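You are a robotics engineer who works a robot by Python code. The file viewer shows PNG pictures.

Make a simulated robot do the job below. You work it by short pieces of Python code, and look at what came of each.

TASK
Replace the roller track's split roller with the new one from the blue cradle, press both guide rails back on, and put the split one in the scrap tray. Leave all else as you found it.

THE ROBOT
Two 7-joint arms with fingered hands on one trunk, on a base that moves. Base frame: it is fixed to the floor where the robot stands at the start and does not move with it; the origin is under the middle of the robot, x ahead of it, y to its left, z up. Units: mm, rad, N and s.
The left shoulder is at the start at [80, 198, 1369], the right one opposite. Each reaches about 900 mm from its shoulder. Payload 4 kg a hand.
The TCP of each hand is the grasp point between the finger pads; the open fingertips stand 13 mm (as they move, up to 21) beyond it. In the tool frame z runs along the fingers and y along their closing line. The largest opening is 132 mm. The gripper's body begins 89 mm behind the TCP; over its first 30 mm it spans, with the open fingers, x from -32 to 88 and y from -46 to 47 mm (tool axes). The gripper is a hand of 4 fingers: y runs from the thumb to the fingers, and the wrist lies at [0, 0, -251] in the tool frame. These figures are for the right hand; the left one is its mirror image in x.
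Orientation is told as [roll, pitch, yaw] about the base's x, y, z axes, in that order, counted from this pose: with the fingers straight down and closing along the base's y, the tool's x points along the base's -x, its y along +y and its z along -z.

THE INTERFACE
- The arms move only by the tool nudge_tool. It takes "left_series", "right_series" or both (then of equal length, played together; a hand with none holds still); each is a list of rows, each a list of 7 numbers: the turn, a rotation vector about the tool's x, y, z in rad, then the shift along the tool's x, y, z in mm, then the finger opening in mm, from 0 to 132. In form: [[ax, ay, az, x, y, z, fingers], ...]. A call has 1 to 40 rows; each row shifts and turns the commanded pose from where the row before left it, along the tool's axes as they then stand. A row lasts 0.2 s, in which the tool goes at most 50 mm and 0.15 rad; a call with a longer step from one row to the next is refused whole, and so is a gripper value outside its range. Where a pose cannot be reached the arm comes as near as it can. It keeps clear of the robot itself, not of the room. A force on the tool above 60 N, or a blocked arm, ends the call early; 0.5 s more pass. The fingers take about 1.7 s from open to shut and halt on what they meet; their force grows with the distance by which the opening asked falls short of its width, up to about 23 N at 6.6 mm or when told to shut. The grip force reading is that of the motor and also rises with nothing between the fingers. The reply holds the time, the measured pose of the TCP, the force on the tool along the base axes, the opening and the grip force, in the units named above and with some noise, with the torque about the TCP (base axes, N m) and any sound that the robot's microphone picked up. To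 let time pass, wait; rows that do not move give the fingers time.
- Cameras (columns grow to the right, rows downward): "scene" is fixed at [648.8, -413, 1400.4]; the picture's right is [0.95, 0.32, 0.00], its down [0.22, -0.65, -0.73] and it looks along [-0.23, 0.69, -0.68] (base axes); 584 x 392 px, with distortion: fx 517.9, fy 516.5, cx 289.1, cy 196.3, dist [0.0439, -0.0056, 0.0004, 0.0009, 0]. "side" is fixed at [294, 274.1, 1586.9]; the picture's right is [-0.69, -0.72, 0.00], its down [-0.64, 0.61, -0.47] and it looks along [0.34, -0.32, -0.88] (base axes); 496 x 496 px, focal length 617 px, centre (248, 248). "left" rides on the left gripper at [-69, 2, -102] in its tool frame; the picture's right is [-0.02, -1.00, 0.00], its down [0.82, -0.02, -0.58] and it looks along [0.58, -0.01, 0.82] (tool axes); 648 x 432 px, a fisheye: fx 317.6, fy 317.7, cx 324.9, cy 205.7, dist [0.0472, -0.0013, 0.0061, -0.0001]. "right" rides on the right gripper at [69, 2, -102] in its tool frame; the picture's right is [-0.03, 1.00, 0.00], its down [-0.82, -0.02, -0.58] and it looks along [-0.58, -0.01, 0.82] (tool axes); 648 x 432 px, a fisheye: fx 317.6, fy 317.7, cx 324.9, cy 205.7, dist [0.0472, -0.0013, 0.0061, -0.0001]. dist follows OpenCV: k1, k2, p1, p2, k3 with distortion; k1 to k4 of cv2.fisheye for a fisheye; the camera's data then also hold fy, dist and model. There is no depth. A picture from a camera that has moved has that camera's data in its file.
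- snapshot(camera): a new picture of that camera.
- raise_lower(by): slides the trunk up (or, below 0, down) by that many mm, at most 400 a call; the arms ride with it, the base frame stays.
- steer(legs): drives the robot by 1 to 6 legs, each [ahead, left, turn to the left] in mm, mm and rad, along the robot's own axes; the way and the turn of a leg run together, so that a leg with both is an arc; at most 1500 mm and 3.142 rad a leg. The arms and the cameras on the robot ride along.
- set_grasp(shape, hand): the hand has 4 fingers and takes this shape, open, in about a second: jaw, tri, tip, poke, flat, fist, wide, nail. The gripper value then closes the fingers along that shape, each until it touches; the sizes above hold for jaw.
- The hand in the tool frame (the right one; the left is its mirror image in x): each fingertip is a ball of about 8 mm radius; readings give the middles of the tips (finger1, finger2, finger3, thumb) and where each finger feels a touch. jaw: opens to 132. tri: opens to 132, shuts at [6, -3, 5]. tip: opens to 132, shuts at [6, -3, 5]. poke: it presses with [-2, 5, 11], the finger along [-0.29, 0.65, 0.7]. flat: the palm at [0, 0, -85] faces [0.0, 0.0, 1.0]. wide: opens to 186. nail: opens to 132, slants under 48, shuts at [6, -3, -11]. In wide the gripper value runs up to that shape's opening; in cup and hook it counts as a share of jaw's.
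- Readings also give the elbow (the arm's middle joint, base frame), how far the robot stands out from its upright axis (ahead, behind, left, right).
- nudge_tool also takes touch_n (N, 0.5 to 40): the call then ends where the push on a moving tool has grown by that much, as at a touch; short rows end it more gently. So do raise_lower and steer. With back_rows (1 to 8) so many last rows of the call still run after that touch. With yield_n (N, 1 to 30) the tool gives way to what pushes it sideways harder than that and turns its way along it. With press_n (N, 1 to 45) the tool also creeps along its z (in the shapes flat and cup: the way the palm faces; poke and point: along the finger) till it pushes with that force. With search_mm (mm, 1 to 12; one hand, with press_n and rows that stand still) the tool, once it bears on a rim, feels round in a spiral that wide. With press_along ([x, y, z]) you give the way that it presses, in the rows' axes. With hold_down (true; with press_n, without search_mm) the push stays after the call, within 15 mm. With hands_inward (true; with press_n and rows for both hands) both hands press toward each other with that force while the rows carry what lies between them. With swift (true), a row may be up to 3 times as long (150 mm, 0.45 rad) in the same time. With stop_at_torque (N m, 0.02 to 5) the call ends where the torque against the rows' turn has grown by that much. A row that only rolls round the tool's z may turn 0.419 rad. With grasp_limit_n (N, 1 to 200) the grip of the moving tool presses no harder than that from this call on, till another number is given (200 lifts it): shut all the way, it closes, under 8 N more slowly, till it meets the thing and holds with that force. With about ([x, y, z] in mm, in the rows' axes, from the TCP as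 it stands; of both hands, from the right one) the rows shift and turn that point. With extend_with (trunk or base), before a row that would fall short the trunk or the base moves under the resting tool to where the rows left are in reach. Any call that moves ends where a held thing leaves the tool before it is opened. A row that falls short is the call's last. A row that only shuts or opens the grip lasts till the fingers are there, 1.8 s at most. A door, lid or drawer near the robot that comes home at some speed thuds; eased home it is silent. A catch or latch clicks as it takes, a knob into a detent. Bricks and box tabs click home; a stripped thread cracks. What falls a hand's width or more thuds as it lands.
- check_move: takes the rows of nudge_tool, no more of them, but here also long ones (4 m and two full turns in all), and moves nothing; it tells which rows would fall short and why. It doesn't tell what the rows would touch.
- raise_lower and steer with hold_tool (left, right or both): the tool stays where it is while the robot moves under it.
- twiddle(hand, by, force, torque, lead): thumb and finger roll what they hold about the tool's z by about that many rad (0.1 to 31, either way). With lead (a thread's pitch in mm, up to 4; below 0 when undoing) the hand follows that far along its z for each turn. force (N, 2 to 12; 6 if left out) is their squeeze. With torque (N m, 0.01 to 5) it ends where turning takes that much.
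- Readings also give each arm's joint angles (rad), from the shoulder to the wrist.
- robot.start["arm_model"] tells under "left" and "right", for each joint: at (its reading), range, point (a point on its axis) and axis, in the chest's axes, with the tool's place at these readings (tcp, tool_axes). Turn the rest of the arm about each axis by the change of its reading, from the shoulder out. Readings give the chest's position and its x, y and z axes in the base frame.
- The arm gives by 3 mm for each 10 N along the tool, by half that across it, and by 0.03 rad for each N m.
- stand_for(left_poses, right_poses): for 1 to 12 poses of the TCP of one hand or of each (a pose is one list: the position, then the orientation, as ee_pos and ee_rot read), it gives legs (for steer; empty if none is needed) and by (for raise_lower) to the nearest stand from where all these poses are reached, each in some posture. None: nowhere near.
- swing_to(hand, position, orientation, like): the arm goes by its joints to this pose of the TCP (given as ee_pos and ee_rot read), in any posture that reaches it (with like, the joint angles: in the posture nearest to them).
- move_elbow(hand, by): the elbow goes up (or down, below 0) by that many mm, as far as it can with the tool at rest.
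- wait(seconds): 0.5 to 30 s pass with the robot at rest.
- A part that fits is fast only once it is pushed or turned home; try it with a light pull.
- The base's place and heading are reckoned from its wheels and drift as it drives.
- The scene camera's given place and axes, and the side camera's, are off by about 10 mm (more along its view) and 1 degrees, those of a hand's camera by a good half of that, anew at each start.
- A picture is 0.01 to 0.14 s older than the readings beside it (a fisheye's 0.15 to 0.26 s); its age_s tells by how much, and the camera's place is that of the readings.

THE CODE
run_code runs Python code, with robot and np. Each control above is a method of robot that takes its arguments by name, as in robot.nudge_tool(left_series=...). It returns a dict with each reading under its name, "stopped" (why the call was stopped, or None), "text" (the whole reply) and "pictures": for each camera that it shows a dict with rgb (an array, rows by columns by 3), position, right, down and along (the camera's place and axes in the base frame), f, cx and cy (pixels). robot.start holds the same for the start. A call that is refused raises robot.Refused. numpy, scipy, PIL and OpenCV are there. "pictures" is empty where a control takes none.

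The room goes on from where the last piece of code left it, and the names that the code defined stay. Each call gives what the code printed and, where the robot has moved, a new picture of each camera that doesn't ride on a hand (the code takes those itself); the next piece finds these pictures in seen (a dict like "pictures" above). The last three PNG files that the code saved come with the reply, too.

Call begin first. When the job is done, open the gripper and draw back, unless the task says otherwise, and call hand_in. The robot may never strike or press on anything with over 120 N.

Request:
begin()

```text
The code runs in /workdir/runs/start0.
time: 0.0
left_ee_pos: [364.9, 278.1, 920.7]
left_ee_rot: [0.001, -0.001, 0.001]
left_wrist_force: [0.6, -0.5, 0.4]
left_ft_torque: [-0.01, 0.01, -0.02]
left_grip_width: 131.8
left_grip_force: 0.1
left_shape: jaw
left_fingertips: [[-18.2, 73.9, 4.9], [17.7, 73.6, 5.1], [18.0, -74.4, 5.2], [-17.5, -73.4, 5.0]]
left_joint angles: [0.276, -0.684, 1.11, 1.497, 0.974, -2.489, 2.269]
left_elbow: [75.5, 195.9, 1101.7]
right_ee_pos: [371.3, -113.9, 962.2]
right_ee_rot: [0.0, 0.002, 0.002]
right_wrist_force: [0.9, -0.1, 0.6]
right_ft_torque: [0.02, -0.06, -0.01]
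right_grip_width: 131.9
right_grip_force: 0.0
right_shape: jaw
right_fingertips: [[18.9, 74.0, 4.3], [-18.0, 74.1, 4.8], [-17.7, -74.0, 5.2], [17.2, -74.1, 4.5]]
right_joint angles: [-0.281, -0.648, 1.175, 1.515, 1.911, 2.791, 0.623]
right_elbow: [94.1, -193.7, 1106.6]
trunk travel left (down, up): [-779.0, 61.0]
robot x, y, heading: [2.2, 2.0, -0.0]
stands out: [459.0, 275.0, 362.0, 293.0]
chest position: [2.1, 0.4, 1369.5]
chest axes: [[1.0, 0.0, -0.001], [0.0, 1.0, -0.0003], [0.001, 0.0003, 1.0]]
at 0 s; pictures: scene, side
```

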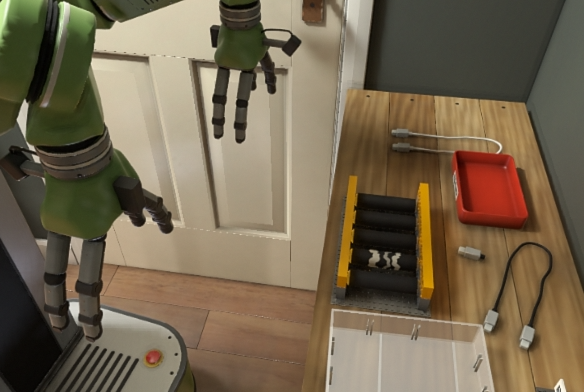

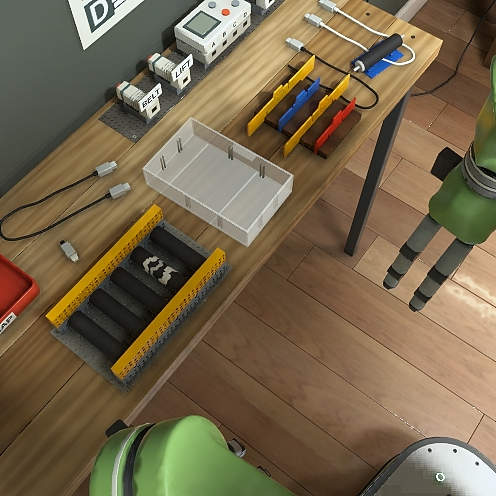

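```python
from PIL import Image
import cv2, json
print(robot.start.keys())
print(robot.start['arm_model'])
def save(p,name,scale=2,box=None):
    im=Image.fromarray(np.asarray(p['rgb']).astype(np.uint8))
    if box: im=im.crop(box)
    im=im.resize((int(im.width*scale),int(im.height*scale)),Image.LANCZOS)
    im.save(name)
P=robot.start['pictures']
for k in P: print(k,{a:b for a,b in P[k].items() if a!='rgb'})
save(P['side'],'a.png',3)
save(P['scene'],'b.png',4,(300,130,584,392))
r=robot.snapshot(camera='right')
print(r['text'])
save(r['pictures']['right'],'c.png',2)
```

```text
dict_keys(['stopped', 'text', 'time', 'left_ee_pos', 'left_ee_rot', 'left_wrist_force', 'left_ft_torque', 'left_grip_width', 'left_grip_force', 'left_shape', 'left_fingertips', 'left_joint angles', 'left_elbow', 'right_ee_pos', 'right_ee_rot', 'right_wrist_force', 'right_ft_torque', 'right_grip_width', 'right_grip_force', 'right_shape', 'right_fingertips', 'right_joint angles', 'right_elbow', 'trunk travel left (down, up)', 'robot x, y, heading', 'stands out', 'chest position', 'chest axes', 'pictures', 'arm_model'])
{'left': {'at': [0.27663, -0.68399, 1.11038, 1.49749, 0.97442, -2.48797, 2.26875], 'range': [[-1.8675, 1.8675], [-1.15192, 2.16421], [-0.45379, 1.65806], [0.03491, 2.56563], [-2.86234, 2.86234], [-2.86234, 2.86234], [-3.00197, 3.00197]], 'point': [[78.5, 197.2, 100.3], [78.6, 197.2, 0.3], [-23.3, 168.2, -130.0], [75.2, 196.2, -267.9], [175.3, 224.6, -267.8], [362.5, 277.8, -195.9], [362.6, 277.8, -265.9]], 'axis': [[-0.001, -0.0003, 1.0], [0.273, -0.962, 0.0], [0.273, -0.962, 0.0], [0.273, -0.962, 0.0], [-0.9023, -0.2561, -0.3467], [-0.5575, -0.6638, 0.4986], [-0.0014, -0.0012, 1.0]], 'slides': [False, False, False, False, False, False, False], 'tcp': [362.9, 278.1, -447.3], 'tool_axes':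 [[-1.0, 0.0005, -0.0014], [0.0005, 1.0, 0.0012], [0.0014, 0.0012, -1.0]]}, 'right': {'at': [-0.2817, -0.64752, 1.17513, 1.51442, 1.91183, 2.79026, 0.62273], 'range': [[-1.8675, 1.8675], [-1.15192, 2.16421], [-0.45379, 1.65806], [0.03491, 2.56563], [-2.86234, 2.86234], [-2.86234, 2.86234], [-3.00197, 3.00197]], 'point': [[78.5, -197.9, 100.2], [78.6, -197.9, 0.2], [-18.6, -226.0, -133.9], [92.7, -193.8, -260.7], [192.0, -165.1, -248.4], [369.5, -113.7, -154.0], [369.5, -113.7, -224.0]], 'axis': [[0.001, 0.0003, -1.0], [0.278, -0.9606, 0.0], [0.278, -0.9606, 0.0], [0.278, -0.9606, 0.0], [0.8555, 0.2476, 0.4548], [0.7039, 0.5052, -0.4993], [0.0011, 0.0002, -1.0]], 'slides': [False, False, False, False, False, False, False], 'tcp': [369.7, -113.7, -405.4], 'tool_axes': [[-1.0, 0.0, -0.0011], [0.0, 1.0, 0.0002], [0.0011, 0.0002, -1.0]]}}
scene {'position': array([ 648.8, -413. , 1400.4]), 'right': array([0.9472, 0.3208, 0.    ]), 'down': array([ 0.2187, -0.6457, -0.7316]), 'along': array([-0.2347,  0.693 , -0.6817]), 'f': 517.9, 'cx': 289.1, 'cy': 196.3, 'fy': 516.5, 'dist': array([ 0.0439, -0.0056,  0.0004,  0.0009,  0.    ]), 'model': 'radial', 'age_s': 0.139}
right {'position': array([ 302.1, -113.2, 1065.2]), 'right': array([ 0.0257,  0.9997, -0.0031]), 'down': array([ 0.8161, -0.0192,  0.5776]), 'along': array([ 0.5774, -0.0174, -0.8163]), 'f': 317.6, 'cx': 324.9, 'cy': 205.7, 'fy': 317.7, 'dist': array([ 0.0472, -0.0013,  0.0061, -0.0001]), 'model': 'fisheye', 'age_s': 0.158}
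left {'position': array([ 433.9,  279.6, 1021.5]), 'right': array([ 0.0247, -0.9997, -0.0012]), 'down': array([-0.8155, -0.0209,  0.5783]), 'along': array([-0.5781, -0.0133, -0.8158]), 'f': 317.6, 'cx': 324.9, 'cy': 205.7, 'fy': 317.7, 'dist': array([ 0.0472, -0.0013,  0.0061, -0.0001]), 'model': 'fisheye', 'age_s': 0.192}
side {'position': array([ 294. ,  274.1, 1586.9]), 'right': array([-0.6893, -0.7245,  0.    ]), 'down': array([-0.6404,  0.6093, -0.4677]), 'along': array([ 0.3388, -0.3224, -0.8839]), 'f': 617.4, 'cx': 248.0, 'cy': 248.0, 'age_s': 0.13}
taken
at 0 s; pictures: a.png, b.png, c.png
```

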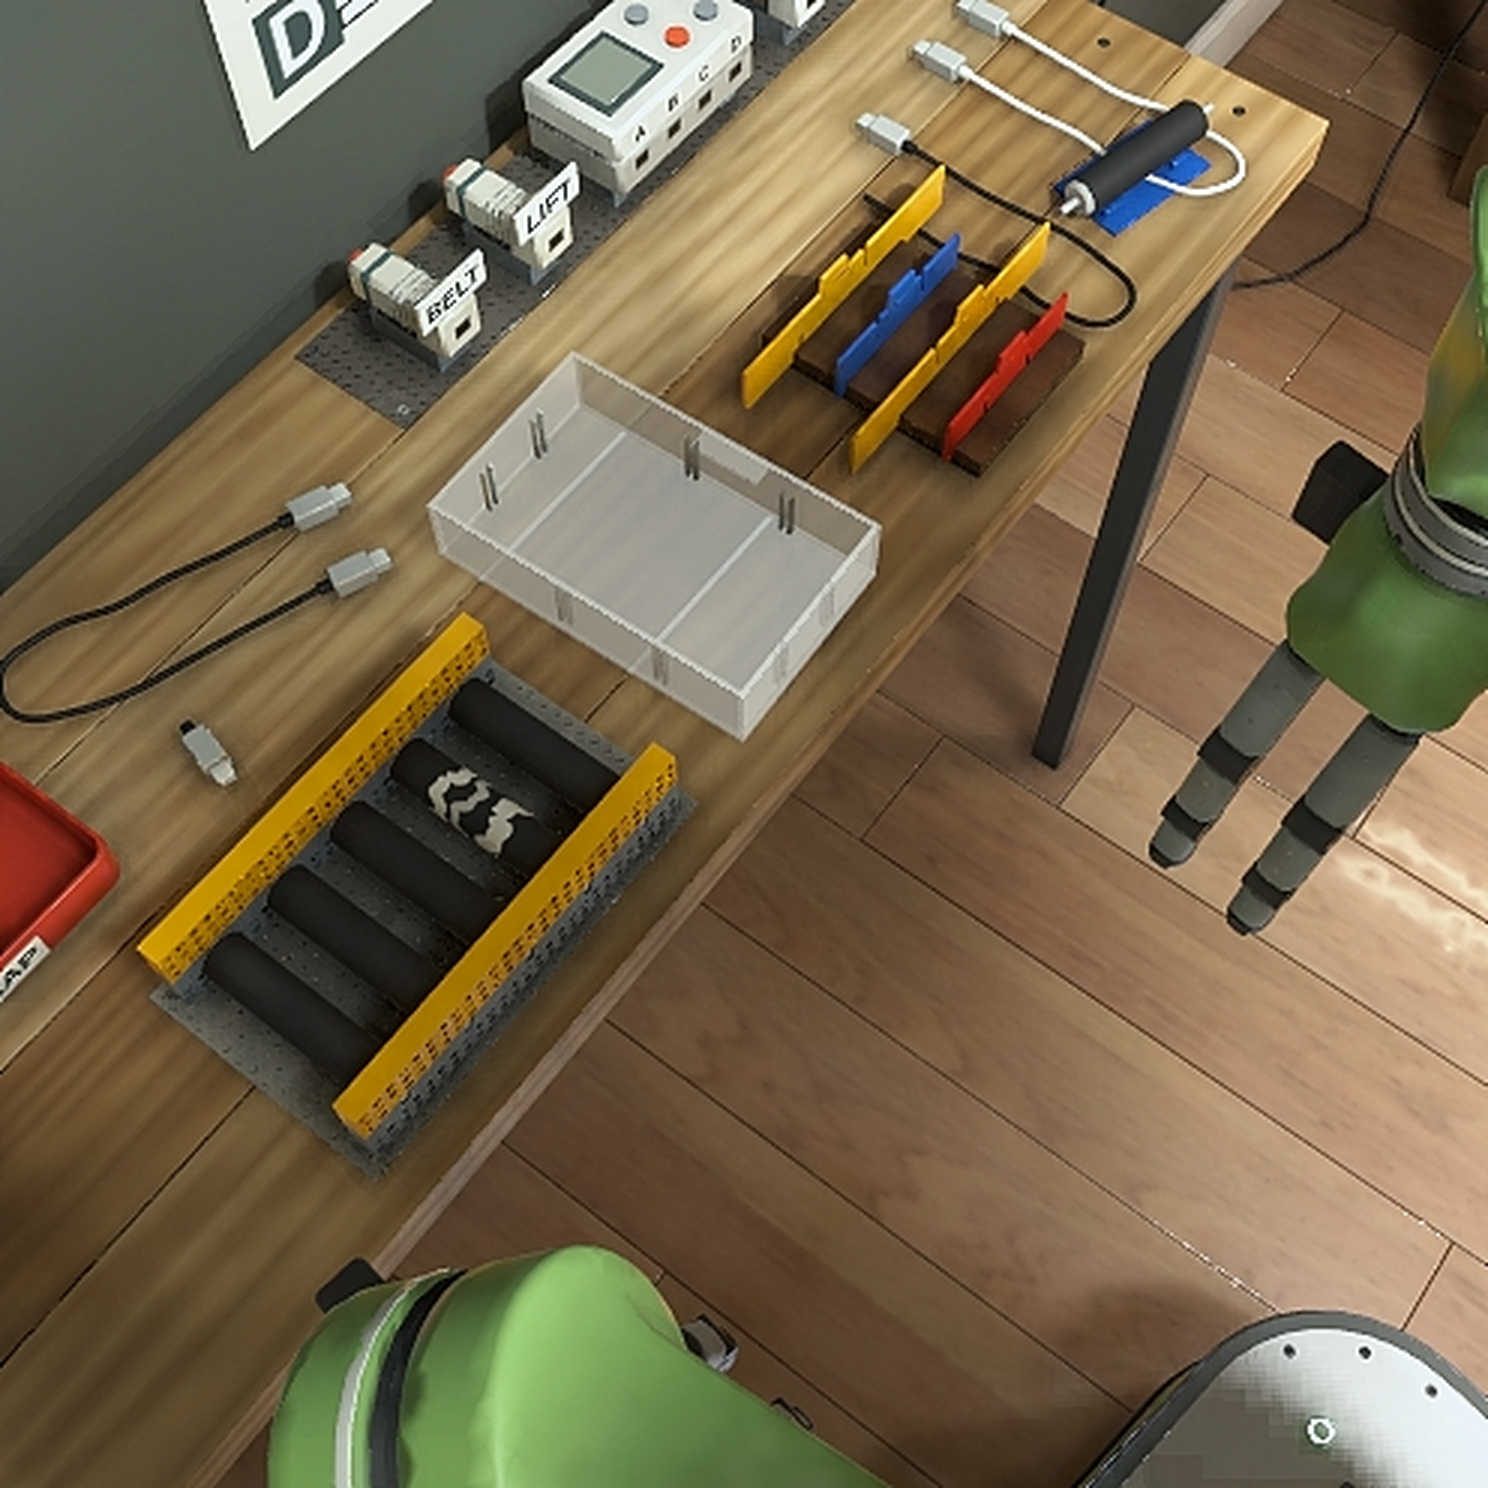

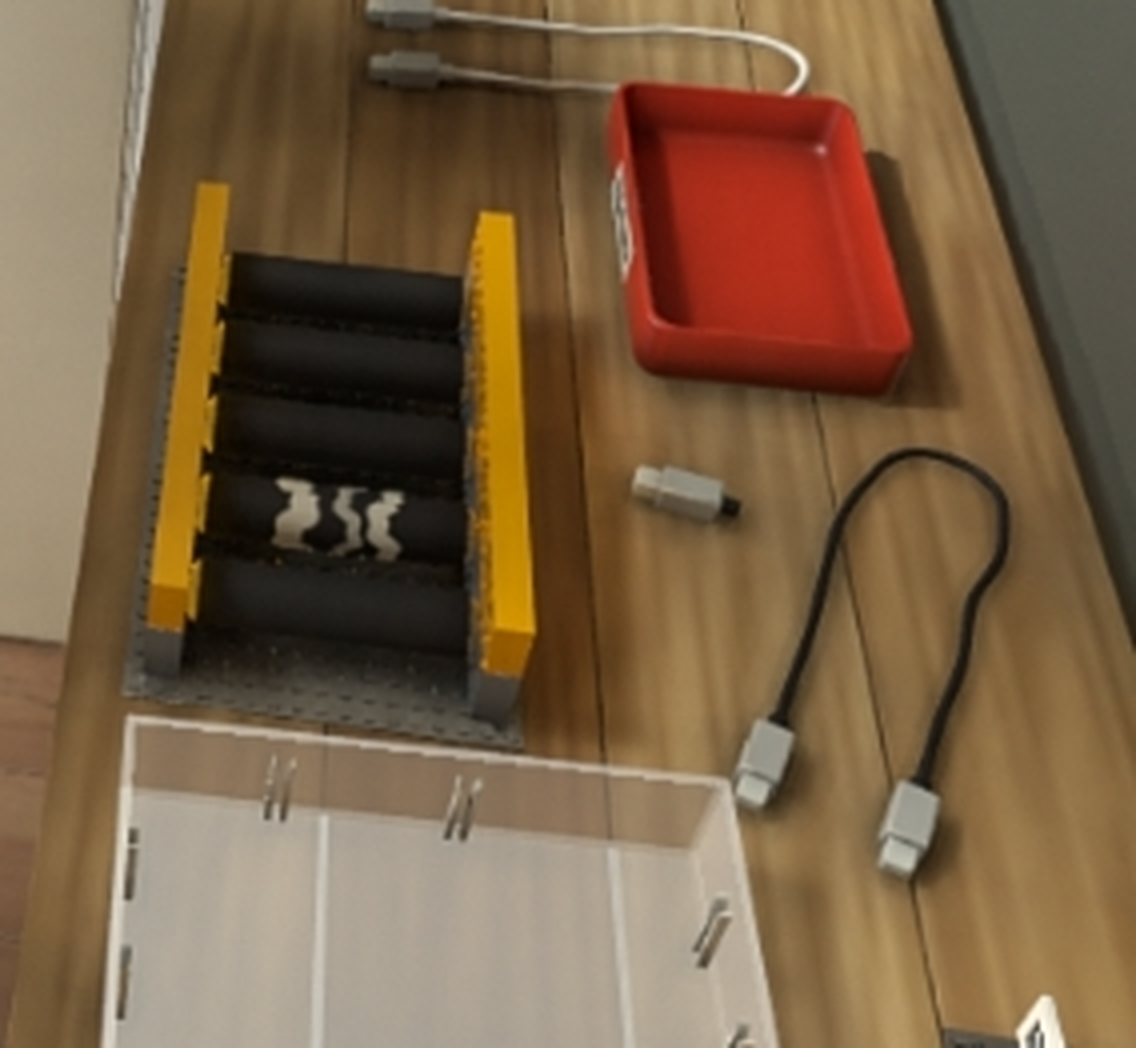

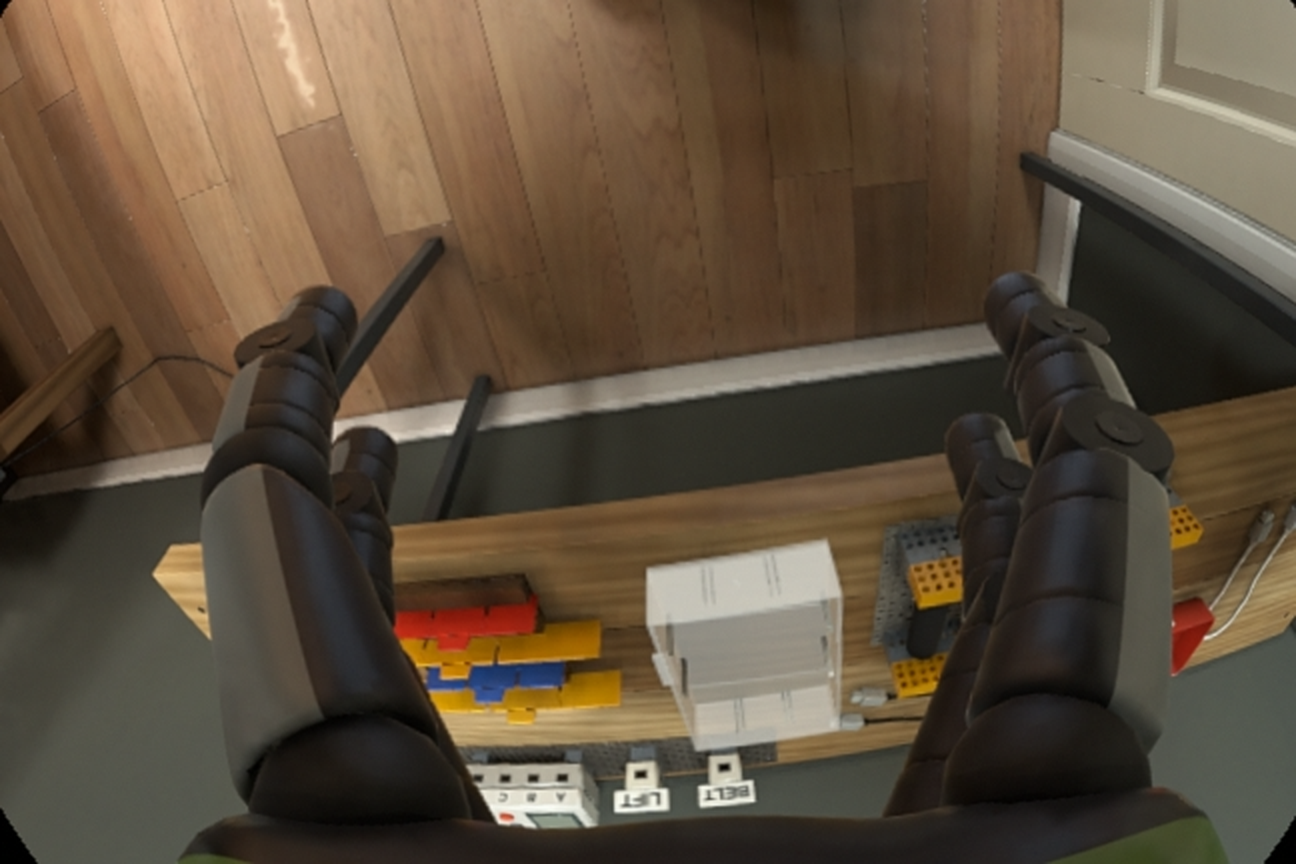

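```python
from scipy.spatial.transform import Rotation as Rot
from scipy.optimize import least_squares
def camR(p): return np.array([p['right'],p['down'],p['along']]).T
def ray(p,u,v):
    K=np.array([[p['f'],0,p['cx']],[0,p.get('fy',p['f']),p['cy']],[0,0,1.]])
    pt=np.array([[[u,v]]],float)
    m=p.get('model')
    if m=='fisheye': x,y=cv2.fisheye.undistortPoints(pt,K,np.array(p['dist'],float))[0,0]
    elif m: x,y=cv2.undistortPoints(pt,K,np.array(p['dist'],float))[0,0]
    else: x,y=(u-p['cx'])/p['f'],(v-p['cy'])/p['f']
    d=camR(p)@np.array([x,y,1.]); return np.array(p['position'],float),d/np.linalg.norm(d)
def proj(p,X):
    X=np.atleast_2d(np.array(X,float)); c=(X-p['position'])@camR(p)
    x,y,z=c.T; m=p.get('model'); fy=p.get('fy',p['f'])
    if m=='fisheye':
        r=np.hypot(x,y)+1e-12; th=np.arctan2(r,z); k=p['dist']
        td=th*(1+k[0]*th**2+k[1]*th**4+k[2]*th**6+k[3]*th**8)
        a,b=td*x/r,td*y/r
    elif m:
        a,b=x/z,y/z; r2=a*a+b*b; k=p['dist']; s=1+k[0]*r2+k[1]*r2*r2+k[4]*r2**3
        a,b=a*s+2*k[2]*a*b+k[3]*(r2+2*a*a), b*s+k[2]*(r2+2*b*b)+2*k[3]*a*b
    else: a,b=x/z,y/z
    return np.stack([p['f']*a+p['cx'],fy*b+p['cy']],1)
def onz(p,u,v,z):
    o,d=ray(p,u,v); return o+d*(z-o[2])/d[2]
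def tri(*obs):
    A=np.zeros((3,3));b=np.zeros(3);rs=[]
    for p,u,v in obs:
        o,d=ray(p,u,v);M=np.eye(3)-np.outer(d,d);A+=M;b+=M@o;rs.append((o,M))
    X=np.linalg.solve(A,b); return X.round(1),[round(float(np.linalg.norm(M@(X-o))),1) for o,M in rs]
np.set_printoptions(suppress=True,precision=3,linewidth=160)
S,C=P['side'],P['scene']
def sc(u,v): return (C,300+u/4-.4,130+v/4-.4)
def sd(u,v): return (S,u/3-.33,v/3-.33)
print('near rail -y end',tri(sc(170,587),sd(663,750)))
print('near rail +y end',tri(sc(213,184),sd(342,1102)))
print('far rail -y end',tri(sc(513,632),sd(473,619)))
print('far rail +y end',tri(sc(497,213),sd(146,944)))
print('plate -y near',tri(sc(124,693),sd(697,803)))
print('plug',tri(sc(687,490),sd(207,751)))
print('box corner',tri(sc(130,718),sd(745,692)))
print('split',tri(sc(345,510),sd(478,803)))
R0=r['pictures']['right']
for z in (750,780,800):
  print(z,'new roller',onz(*sd(1073,207),z),onz(*sd(1207,110),z),'tab corner',onz(*sd(1328,122),z),onz(*sd(187,1485),z))
  print('tray',[onz(*sc(*a),z).round() for a in [(620,85),(850,100),(910,350),(645,325)]])
```

```text
near rail -y end (array([587.7,  28.9, 849.3]), [13.1, 13.1])
near rail +y end (array([554.4, 232.8, 854.4]), [14.7, 14.7])
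far rail -y end (array([698.5,  47.9, 849.7]), [13.1, 13.1])
far rail +y end (array([664.9, 251.5, 855.4]), [14.2, 14.2])
plate -y near (array([577.3,  19. , 797.2]), [13.1, 13.1])
plug (array([754.1, 173.4, 805. ]), [12.8, 12.8])
box corner (array([587.5, -21.4, 841.9]), [12.7, 12.7])
split (array([635.1, 101.7, 826.5]), [12.6, 12.6])
750 new roller [ 744.576 -428.132  750.   ] [ 740.94  -549.436  750.   ] tab corner [ 682.43  -595.971  750.   ] [521.13  382.972 750.   ]
tray [array([698., 484., 750.]), array([807., 507., 750.]), array([836., 331., 750.]), array([726., 310., 750.])]
780 new roller [ 728.424 -402.959  780.   ] [ 724.918 -519.915  780.   ] tab corner [ 668.506 -564.782  780.   ] [512.988 379.07  780.   ]
tray [array([696., 442., 780.]), array([800., 465., 780.]), array([828., 297., 780.]), array([723., 277., 780.])]
800 new roller [ 717.656 -386.177  800.   ] [ 714.238 -500.235  800.   ] tab corner [ 659.223 -543.989  800.   ] [507.56  376.468 800.   ]
tray [array([695., 415., 800.]), array([795., 436., 800.]), array([822., 274., 800.]), array([720., 255., 800.])]
at 0 s; pictures: none, as the robot has not moved
```

```python
R00=np.diag([-1.,1,-1])
def rpy2R(e): return Rot.from_euler('xyz',e).as_matrix()@R00
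def R2rpy(R): return Rot.from_matrix(R@R00).as_euler('xyz')
ST={'r':robot.start}
def upd(r):
    if 'right_ee_pos' in r: ST['r']=r
    return r
def pose(h):
    r=ST['r']; return np.array(r[h+'_ee_pos'],float),rpy2R(r[h+'_ee_rot'])
GR={'left':132,'right':132}
def mkrows(p0,Ra,p1,Rb,g,step=30,astep=0.12,n=None):
    rv=Rot.from_matrix(Ra.T@Rb).as_rotvec(); d=np.array(p1,float)-p0
    if n is None: n=max(1,int(np.ceil(max(np.linalg.norm(d)/step,np.linalg.norm(rv)/astep))))
    rows=[];R=Ra.copy()
    for i in range(n):
        rows.append([*map(float,rv/n),*map(float,R.T@d/n),float(g)])
        R=R@Rot.from_rotvec(rv/n).as_matrix()
    return rows
def show(r,h):
    print(f"t={r['time']} {h} pos",r[h+'_ee_pos'],'rot',r[h+'_ee_rot'],'F',r[h+'_wrist_force'],'T',r[h+'_ft_torque'],'w',r[h+'_grip_width'],'gf',r[h+'_grip_force'],'stop',r['stopped'])
    keys=[k for k in r]
    for l in r['text'].split('\n'):
        if not any(l.startswith(k+':') for k in ST['keys']): print('   >',l)
ST['keys']=list(robot.start.keys())
def nudge(h,rows,quiet=False,**kw):
    r=upd(robot.nudge_tool(**{h+'_series':rows},**kw))
    GR[h]=rows[-1][6]
    if not quiet: show(r,h)
    return r
def goto(h,p=None,e=None,g=None,step=30,astep=0.12,quiet=False,**kw):
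    p0,Ra=pose(h)
    p=p0 if p is None else np.array(p,float)
    Rb=Ra if e is None else (e if np.shape(e)==(3,3) else rpy2R(e))
    g=GR[h] if g is None else g
    return nudge(h,mkrows(p0,Ra,p,Rb,g,step,astep),quiet=quiet,**kw)
def chk(h,p,e):
    p0,Ra=pose(h); Rb=e if np.shape(e)==(3,3) else rpy2R(e)
    r=robot.check_move(**{h+'_series':mkrows(p0,Ra,p,Rb,GR[h],40,0.14)}); print(r['text']); return r
def snap(c):
    r=robot.snapshot(camera=c); return r['pictures'][c]
yw=0.16
print(robot.stand_for(right_poses=[[570,130,850,0,0,yw],[682,150,850,0,0,yw],[635,100,825,0,0,yw]],left_poses=[[760,345,850,0,0,yw],[630,200,850,0,0,yw]])['text'])
print(robot.stand_for(right_poses=[[570,130,850,0,0,yw+1.57],[682,150,850,0,0,yw+1.57],[635,100,825,0,0,yw],[716,-440,825,0,0,1.57]],left_poses=[[760,345,850,0,0,yw],[630,200,850,0,0,yw]])['text'])
print(robot.stand_for(right_poses=[[570,130,850,0,0,yw-1.57],[682,150,850,0,0,yw-1.57],[635,100,825,0,0,yw],[716,-440,825,0,0,-1.57]],left_poses=[[760,345,850,0,0,yw],[630,200,850,0,0,yw]])['text'])
save(P['left'],'a.png',2)
```

```text
legs: [[225.0, 75.0, 0.0]]
by: -100.0
legs: [[300.0, 0.0, 0.0]]
by: -100.0
legs: [[300.0, 0.0, 0.0]]
by: -100.0
at 0 s; pictures: scene, side, a.png
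```

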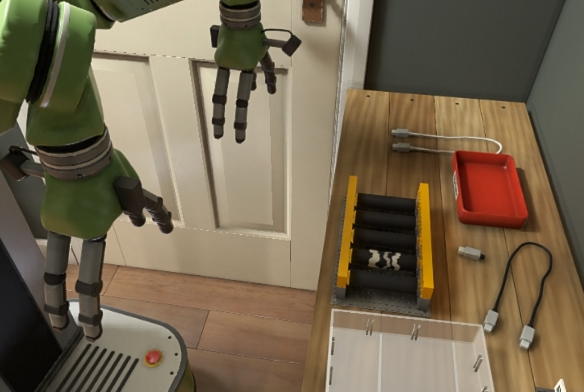

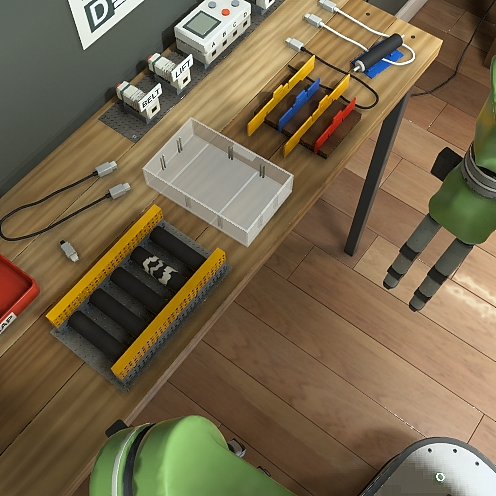

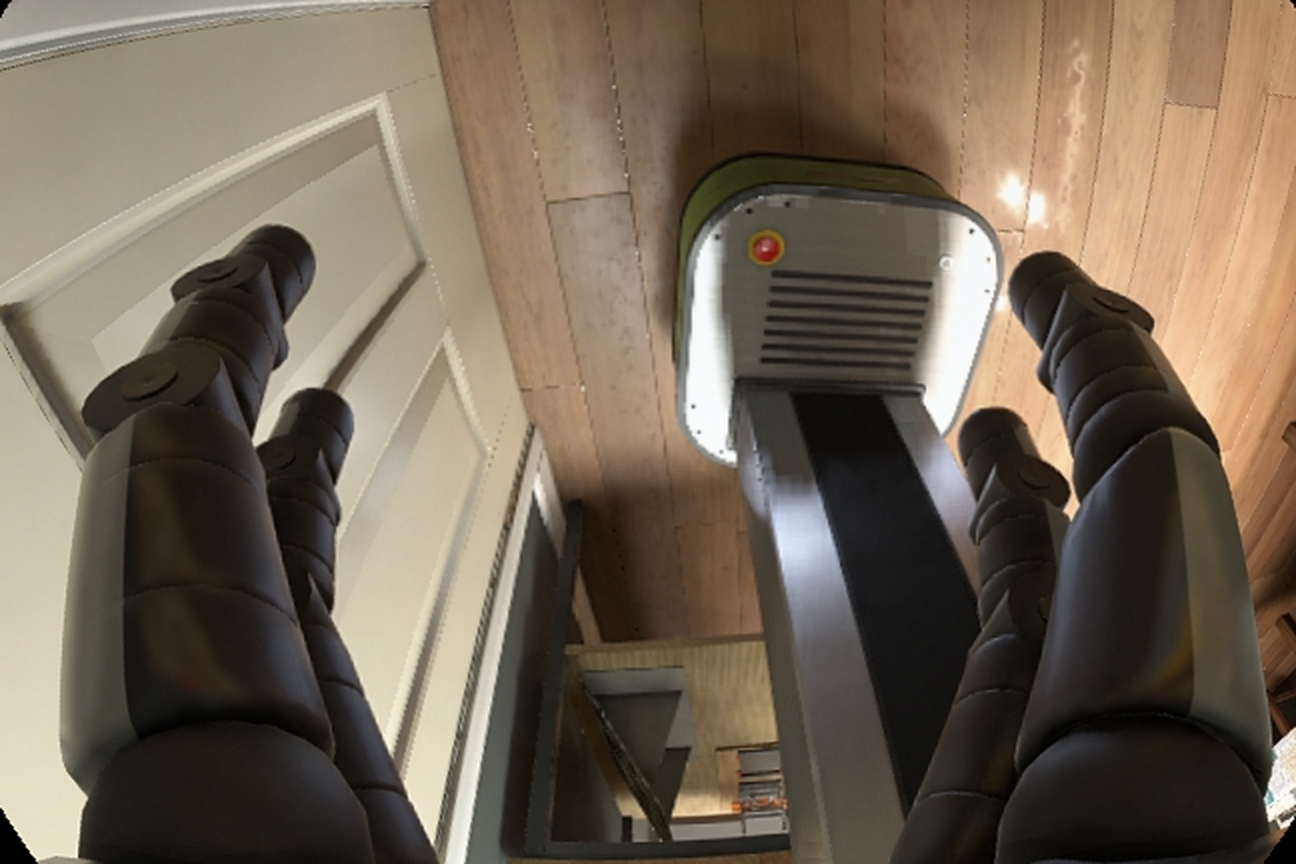

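```python
goto('left',[330,290,1010]); goto('right',[340,-114,1010],[0,0,0])
r=upd(robot.steer(legs=[[260,-20,0],[0,0,0.16]])); print(r['text'])
```

```text
t=1.3 left pos [359.8, 280.0, 934.5] rot [0.001, 0.001, 0.001] F [0.7, 0.2, -0.1] T [-0.02, 0.0, -0.01] w 131.8 gf 0.1 stop stopped in row 3 (left hand): the arm was blocked (arm near the robot's body); the commanded pose is now the measured one
   > left hand out of reach, approached as far as the arm can: row 3 (row 3: the arm would meet the robot's body; short by 23.0 mm and 0.0 rad)
   > left joints allow a turn about the tool's z of: [5.585, -0.349]
   > stops so far: 1
   > stopped in row 3 (left hand): the arm was blocked (arm near the robot's body); the commanded pose is now the measured one
t=2.1 right pos [339.0, -115.8, 1010.3] rot [0.0, -0.004, 0.0] F [-0.3, -0.6, -0.1] T [-0.02, 0.04, 0.03] w 131.9 gf 0.0 stop None
   > right joints allow a turn about the tool's z of: [2.269, -3.665]
   > stops so far: 1
time: 5.3
left_ee_pos: [575.7, 315.9, 934.2]
left_ee_rot: [0.0, 0.002, 0.159]
left_wrist_force: [-0.5, 0.2, 0.0]
left_ft_torque: [0.02, -0.01, -0.01]
left_grip_width: 131.8
left_grip_force: 0.0
left_shape: jaw
left_fingertips: [[-18.2, 73.9, 4.9], [17.7, 73.6, 5.1], [18.0, -74.4, 5.2], [-17.5, -73.4, 5.0]]
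left_joint angles: [0.288, -0.639, 1.045, 1.604, 1.145, -2.697, 2.428]
left_elbow: [311.3, 188.6, 1087.5]
right_ee_pos: [618.6, -78.7, 1009.7]
right_ee_rot: [-0.001, 0.001, 0.16]
right_wrist_force: [0.1, 0.5, -0.8]
right_ft_torque: [0.0, -0.02, 0.02]
right_grip_width: 131.9
right_grip_force: 0.1
right_shape: jaw
right_fingertips: [[18.9, 74.0, 4.3], [-18.0, 74.1, 4.8], [-17.7, -74.0, 5.2], [17.2, -74.1, 4.5]]
right_joint angles: [-0.307, -0.963, 1.555, 1.471, 1.827, 2.88, 0.564]
right_elbow: [364.2, -209.7, 1148.3]
trunk travel left (down, up): [-773.0, 67.0]
robot x, y, heading: [263.9, -17.4, 0.16]
stands out: [455.0, 275.0, 364.0, 307.0]
chest position: [265.3, -18.2, 1363.5]
chest axes: [[0.9872, 0.1594, -0.0011], [-0.1594, 0.9872, -0.0005], [0.001, 0.0007, 1.0]]
stops so far: 1
at 5 s; pictures: scene, side
```

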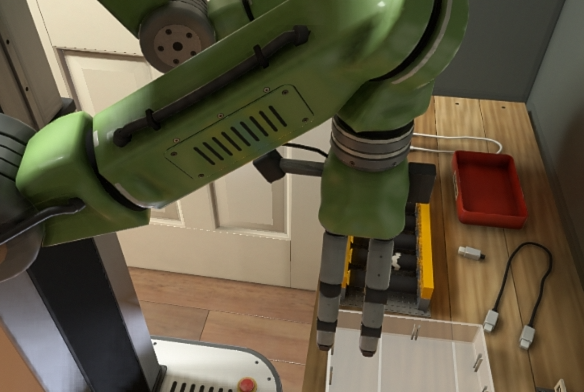

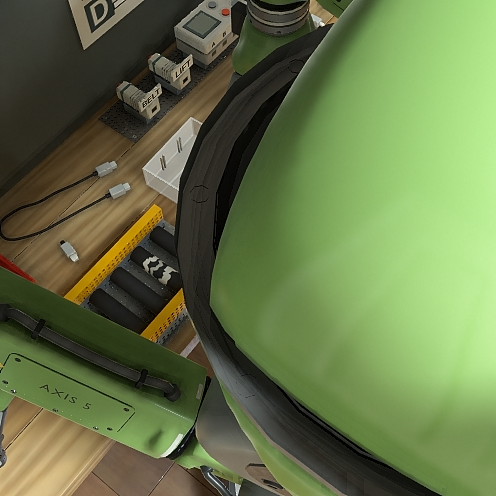

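```python
goto('left',[570,420,960])
chk('right',[590,60,950],[0,0,yw])
goto('right',[590,60,950],[0,0,yw])
robot.wait(seconds=0.5)
V1=snap('right'); save(V1,'a.png',2)
```

```text
t=7.2 left pos [566.8, 418.7, 960.6] rot [0.0, 0.002, 0.159] F [0.5, 0.2, 0.0] T [-0.05, -0.04, -0.02] w 131.8 gf 0.0 stop None
   > left joints allow a turn about the tool's z of: [5.236, -1.047]
   > stops so far: 1
every row is in reach
right fingertips at the last pose, as now bent (base frame): [[560.0, 130.0, 946.0], [595.0, 136.0, 946.0], [619.0, -10.0, 945.0], [583.0, -16.0, 945.0]]
t=9.5 right pos [589.3, 59.5, 951.3] rot [-0.003, 0.001, 0.16] F [0.6, 0.0, -0.3] T [0.0, -0.02, -0.01] w 131.9 gf 0.1 stop None
   > right joints allow a turn about the tool's z of: [1.92, -4.363]
   > stops so far: 1
at 10 s; pictures: scene, side, a.png
```

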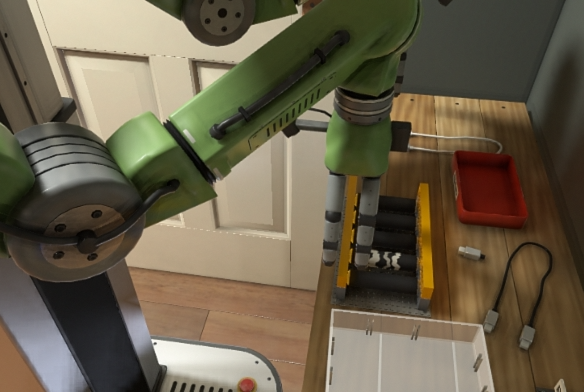

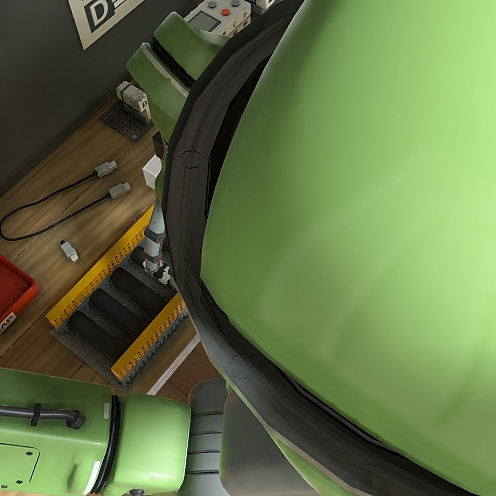

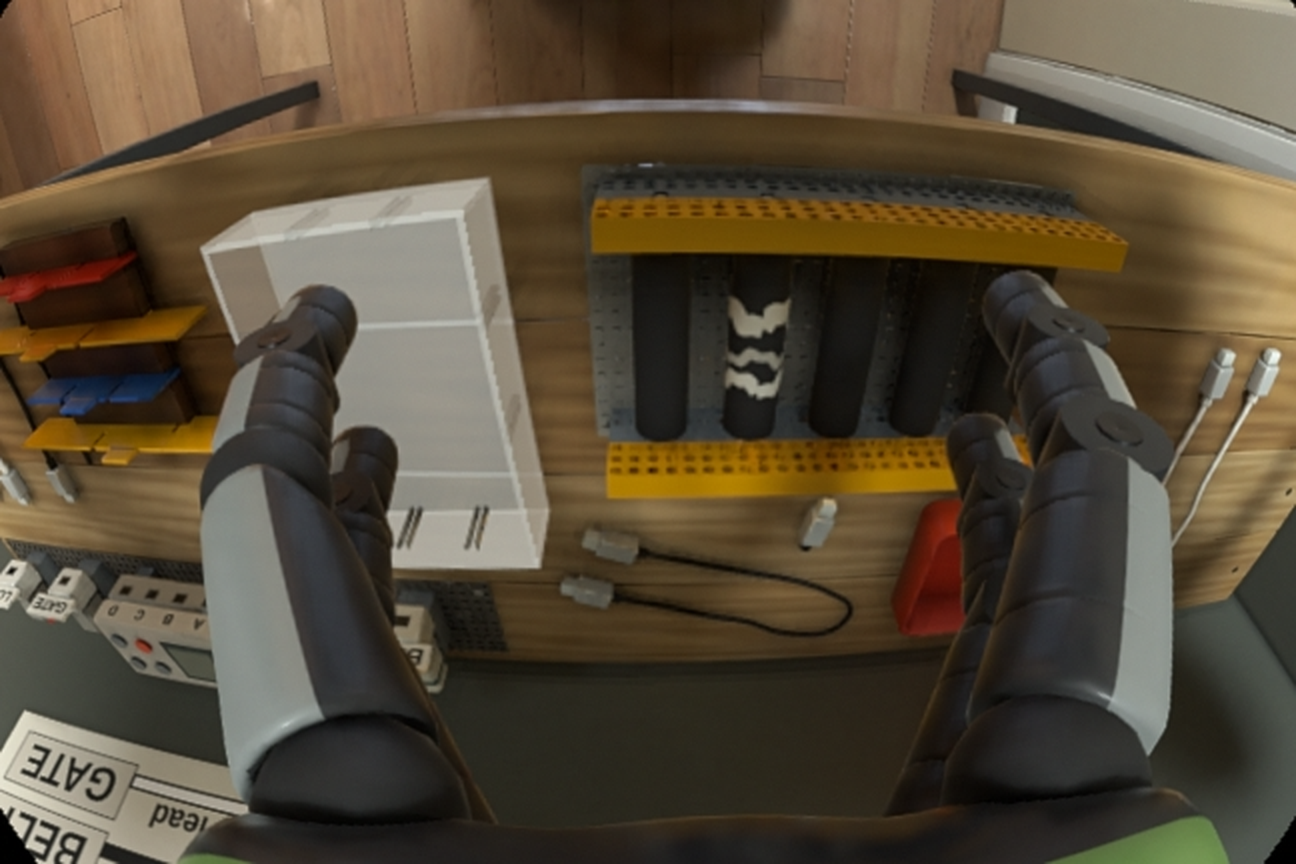

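```python
VW={'v1':V1}; PS={}
PS['v1']=(np.array([589.3,59.5,951.3]),rpy2R([-0.003,0.001,0.16]))
def view(name,h='right'):
    r=upd(robot.wait(seconds=0.5))
    p=snap(h); p['tcp']=np.array(r[h+'_ee_pos']); p['R']=rpy2R(r[h+'_ee_rot']); VW[name]=p; return p
goto('right',[560,125,900],[0,0,yw]); save(view('v2'),'a.png',2)
goto('right',[660,140,900],[0,0,yw]); save(view('v3'),'b.png',2)
goto('right',[640,60,910],[0,0,yw+1.571]); save(view('v4'),'c.png',2)
```

```text
t=11.1 right pos [559.6, 128.9, 898.1] rot [0.0, -0.005, 0.16] F [0.5, 0.6, -1.1] T [0.03, 0.02, 0.03] w 131.9 gf 0.0 stop None
   > right joints allow a turn about the tool's z of: [1.571, -4.712]
   > stops so far: 1
t=13.0 right pos [659.7, 137.2, 902.0] rot [0.006, 0.0, 0.16] F [0.3, -0.4, -0.7] T [-0.02, -0.01, -0.01] w 131.9 gf 0.0 stop None
   > right joints allow a turn about the tool's z of: [1.745, -4.712]
   > stops so far: 1
t=16.7 right pos [640.8, 60.1, 909.1] rot [-0.007, -0.005, 1.731] F [-0.7, 0.4, -0.1] T [-0.02, -0.06, -0.04] w 131.9 gf 0.0 stop None
   > right joints allow a turn about the tool's z of: [3.665, -2.967]
   > stops so far: 1
at 17 s; pictures: scene, side, a.png, b.png, c.png
```

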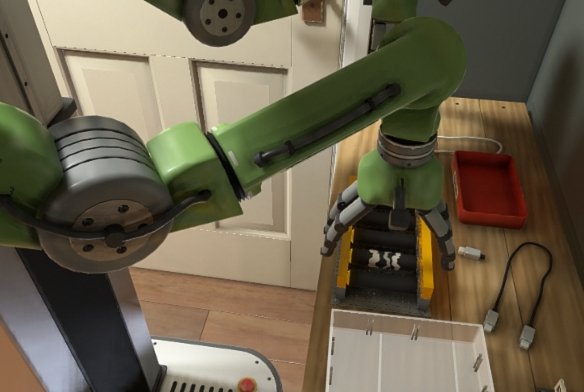

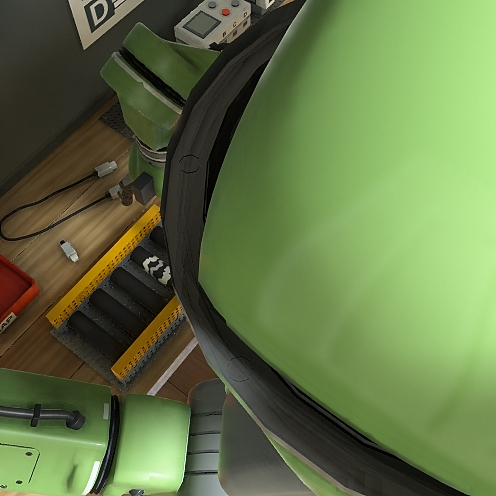

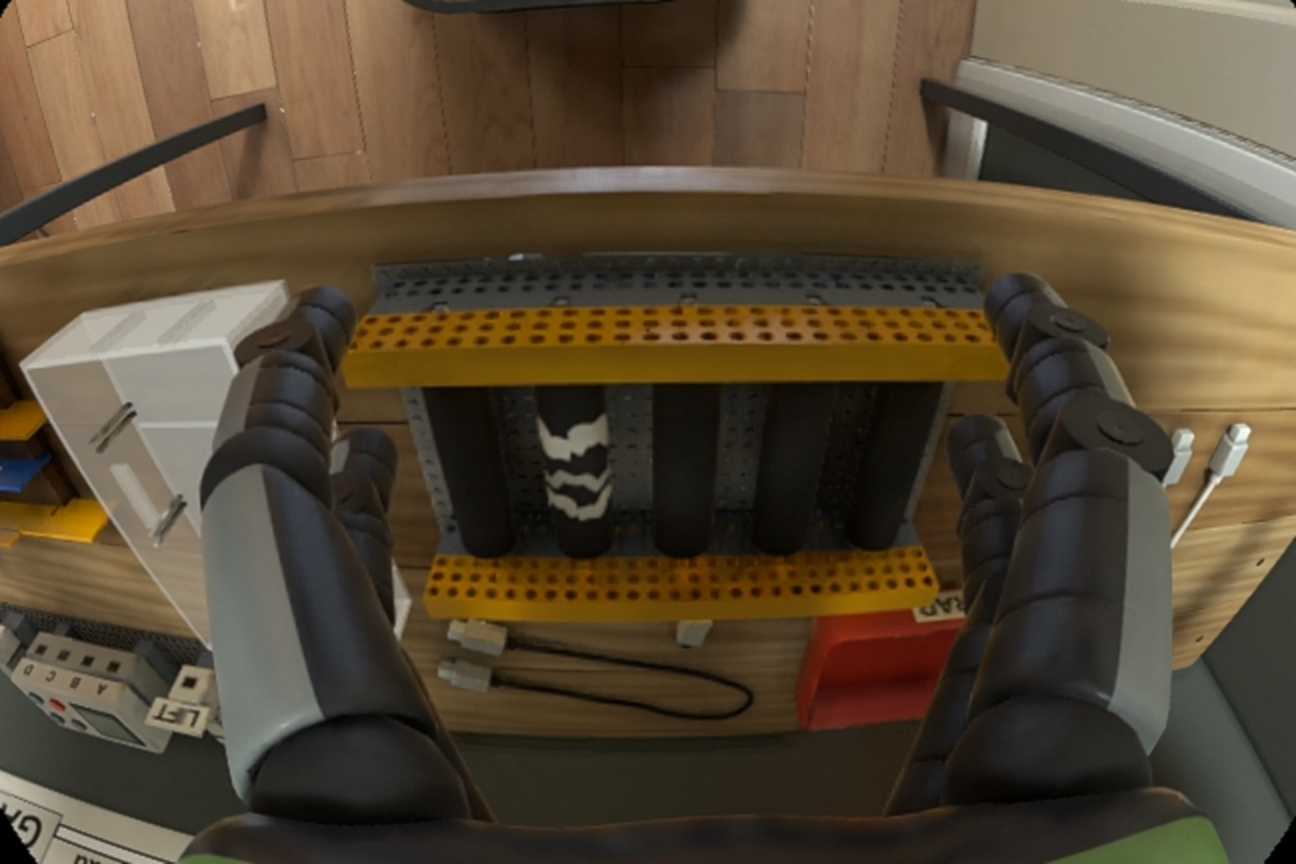

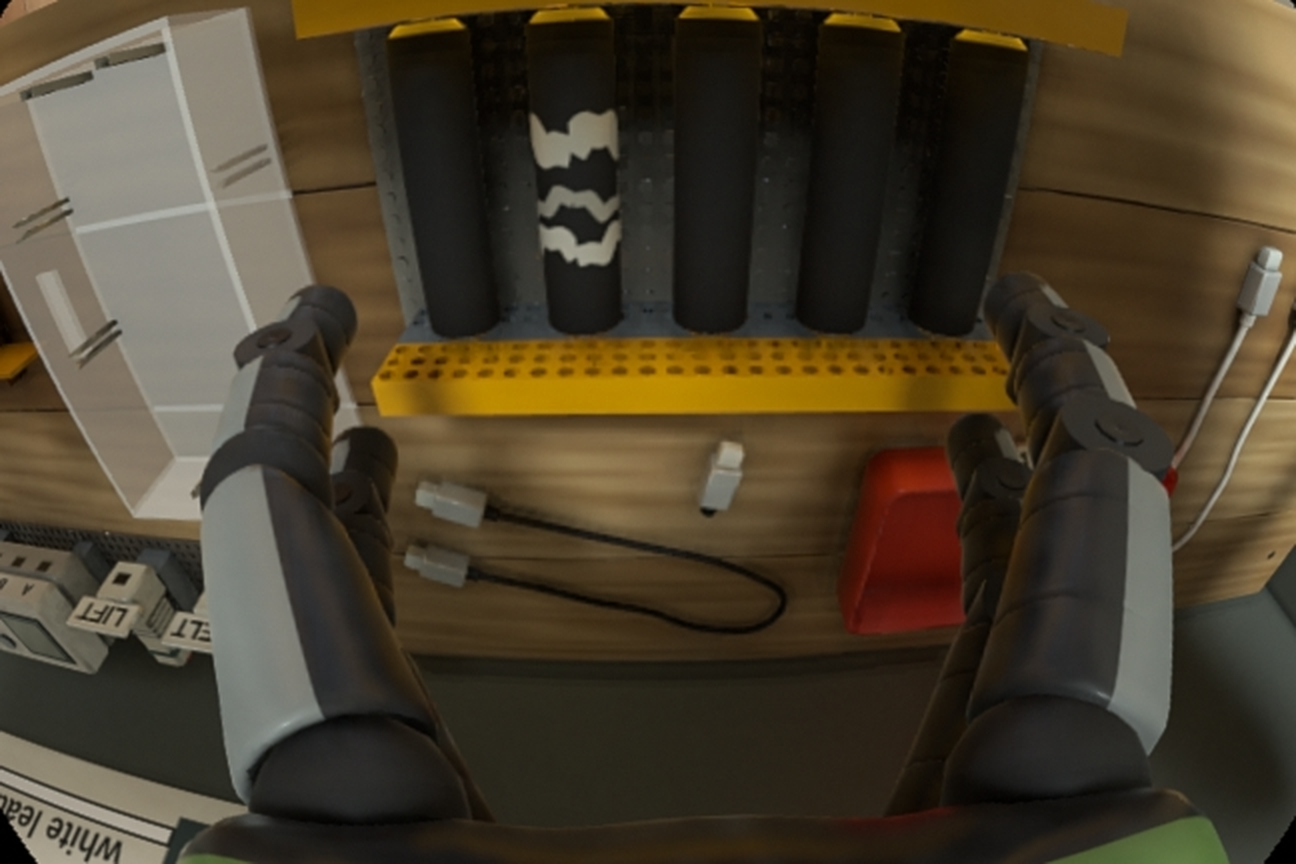

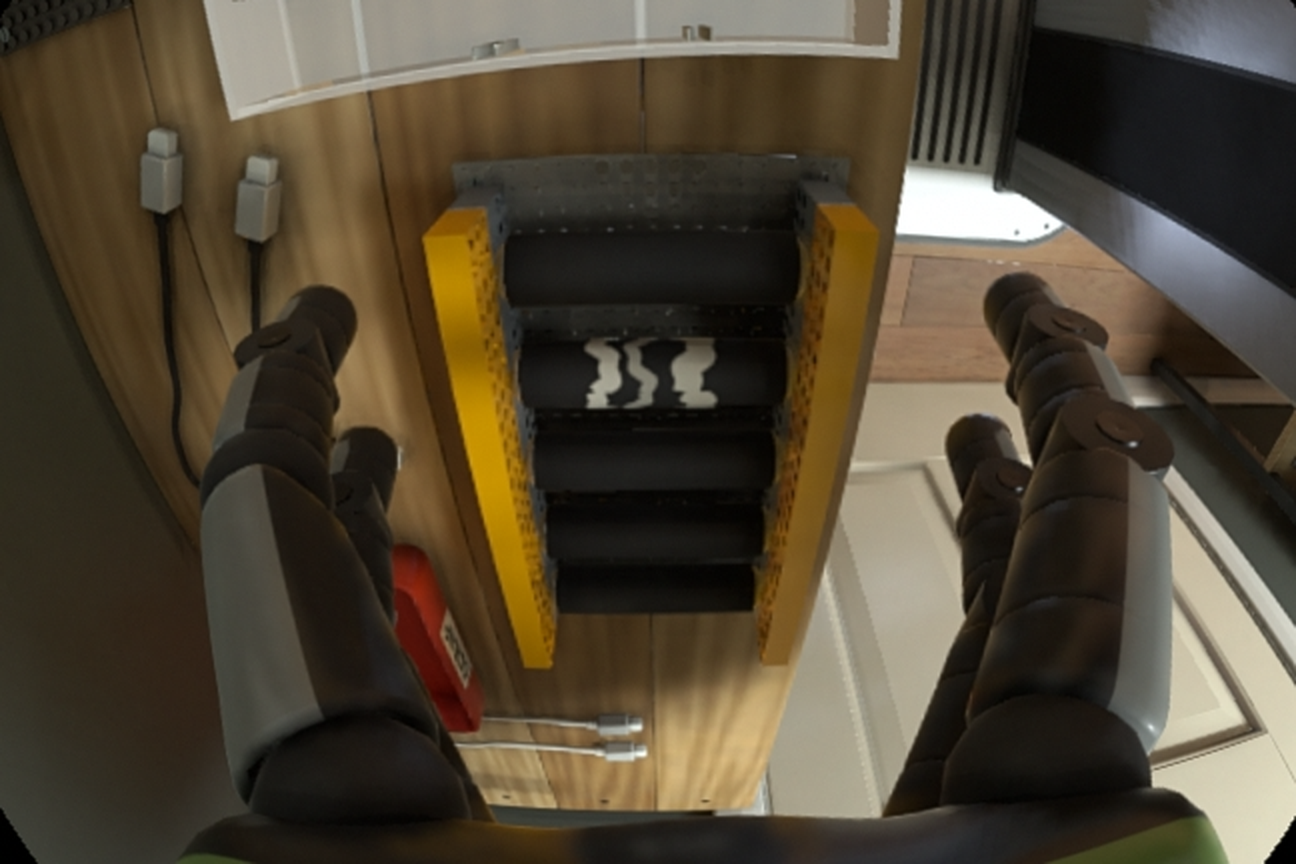

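```python
goto('right',[625,170,915],[0,0,yw+1.571]); save(view('v5'),'a.png',2)
goto('right',[625,170,930],[0,0,yw]); 
goto('right',[615,215,915],[0,0,yw-1.571]); save(view('v6'),'b.png',2)
goto('right',[630,120,915],[0,0,yw-1.571]); save(view('v7'),'c.png',2)
```

```text
t=18.6 right pos [624.0, 170.6, 915.7] rot [0.002, 0.006, 1.731] F [0.9, -0.6, -0.3] T [0.04, -0.04, 0.02] w 131.9 gf 0.1 stop None
   > right joints allow a turn about the tool's z of: [3.316, -3.142]
   > stops so far: 1
t=22.3 right pos [624.0, 166.6, 928.6] rot [-0.001, 0.004, 0.157] F [0.1, 0.1, 0.7] T [-0.02, -0.02, 0.02] w 131.9 gf 0.1 stop None
   > right joints allow a turn about the tool's z of: [1.745, -4.712]
   > stops so far: 1
t=25.7 right pos [615.2, 216.2, 915.8] rot [0.002, 0.003, -1.409] F [-0.4, -1.2, -0.6] T [-0.01, -0.01, -0.02] w 131.9 gf 0.0 stop None
   > right joints allow a turn about the tool's z of: [0.0, -6.283]
   > stops so far: 1
t=27.4 right pos [630.7, 119.6, 915.7] rot [0.002, 0.008, -1.406] F [-0.7, 0.7, -0.1] T [-0.03, 0.02, 0.01] w 131.9 gf 0.1 stop None
   > right joints allow a turn about the tool's z of: [0.349, -6.109]
   > stops so far: 1
at 28 s; pictures: scene, side, a.png, b.png, c.png
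```

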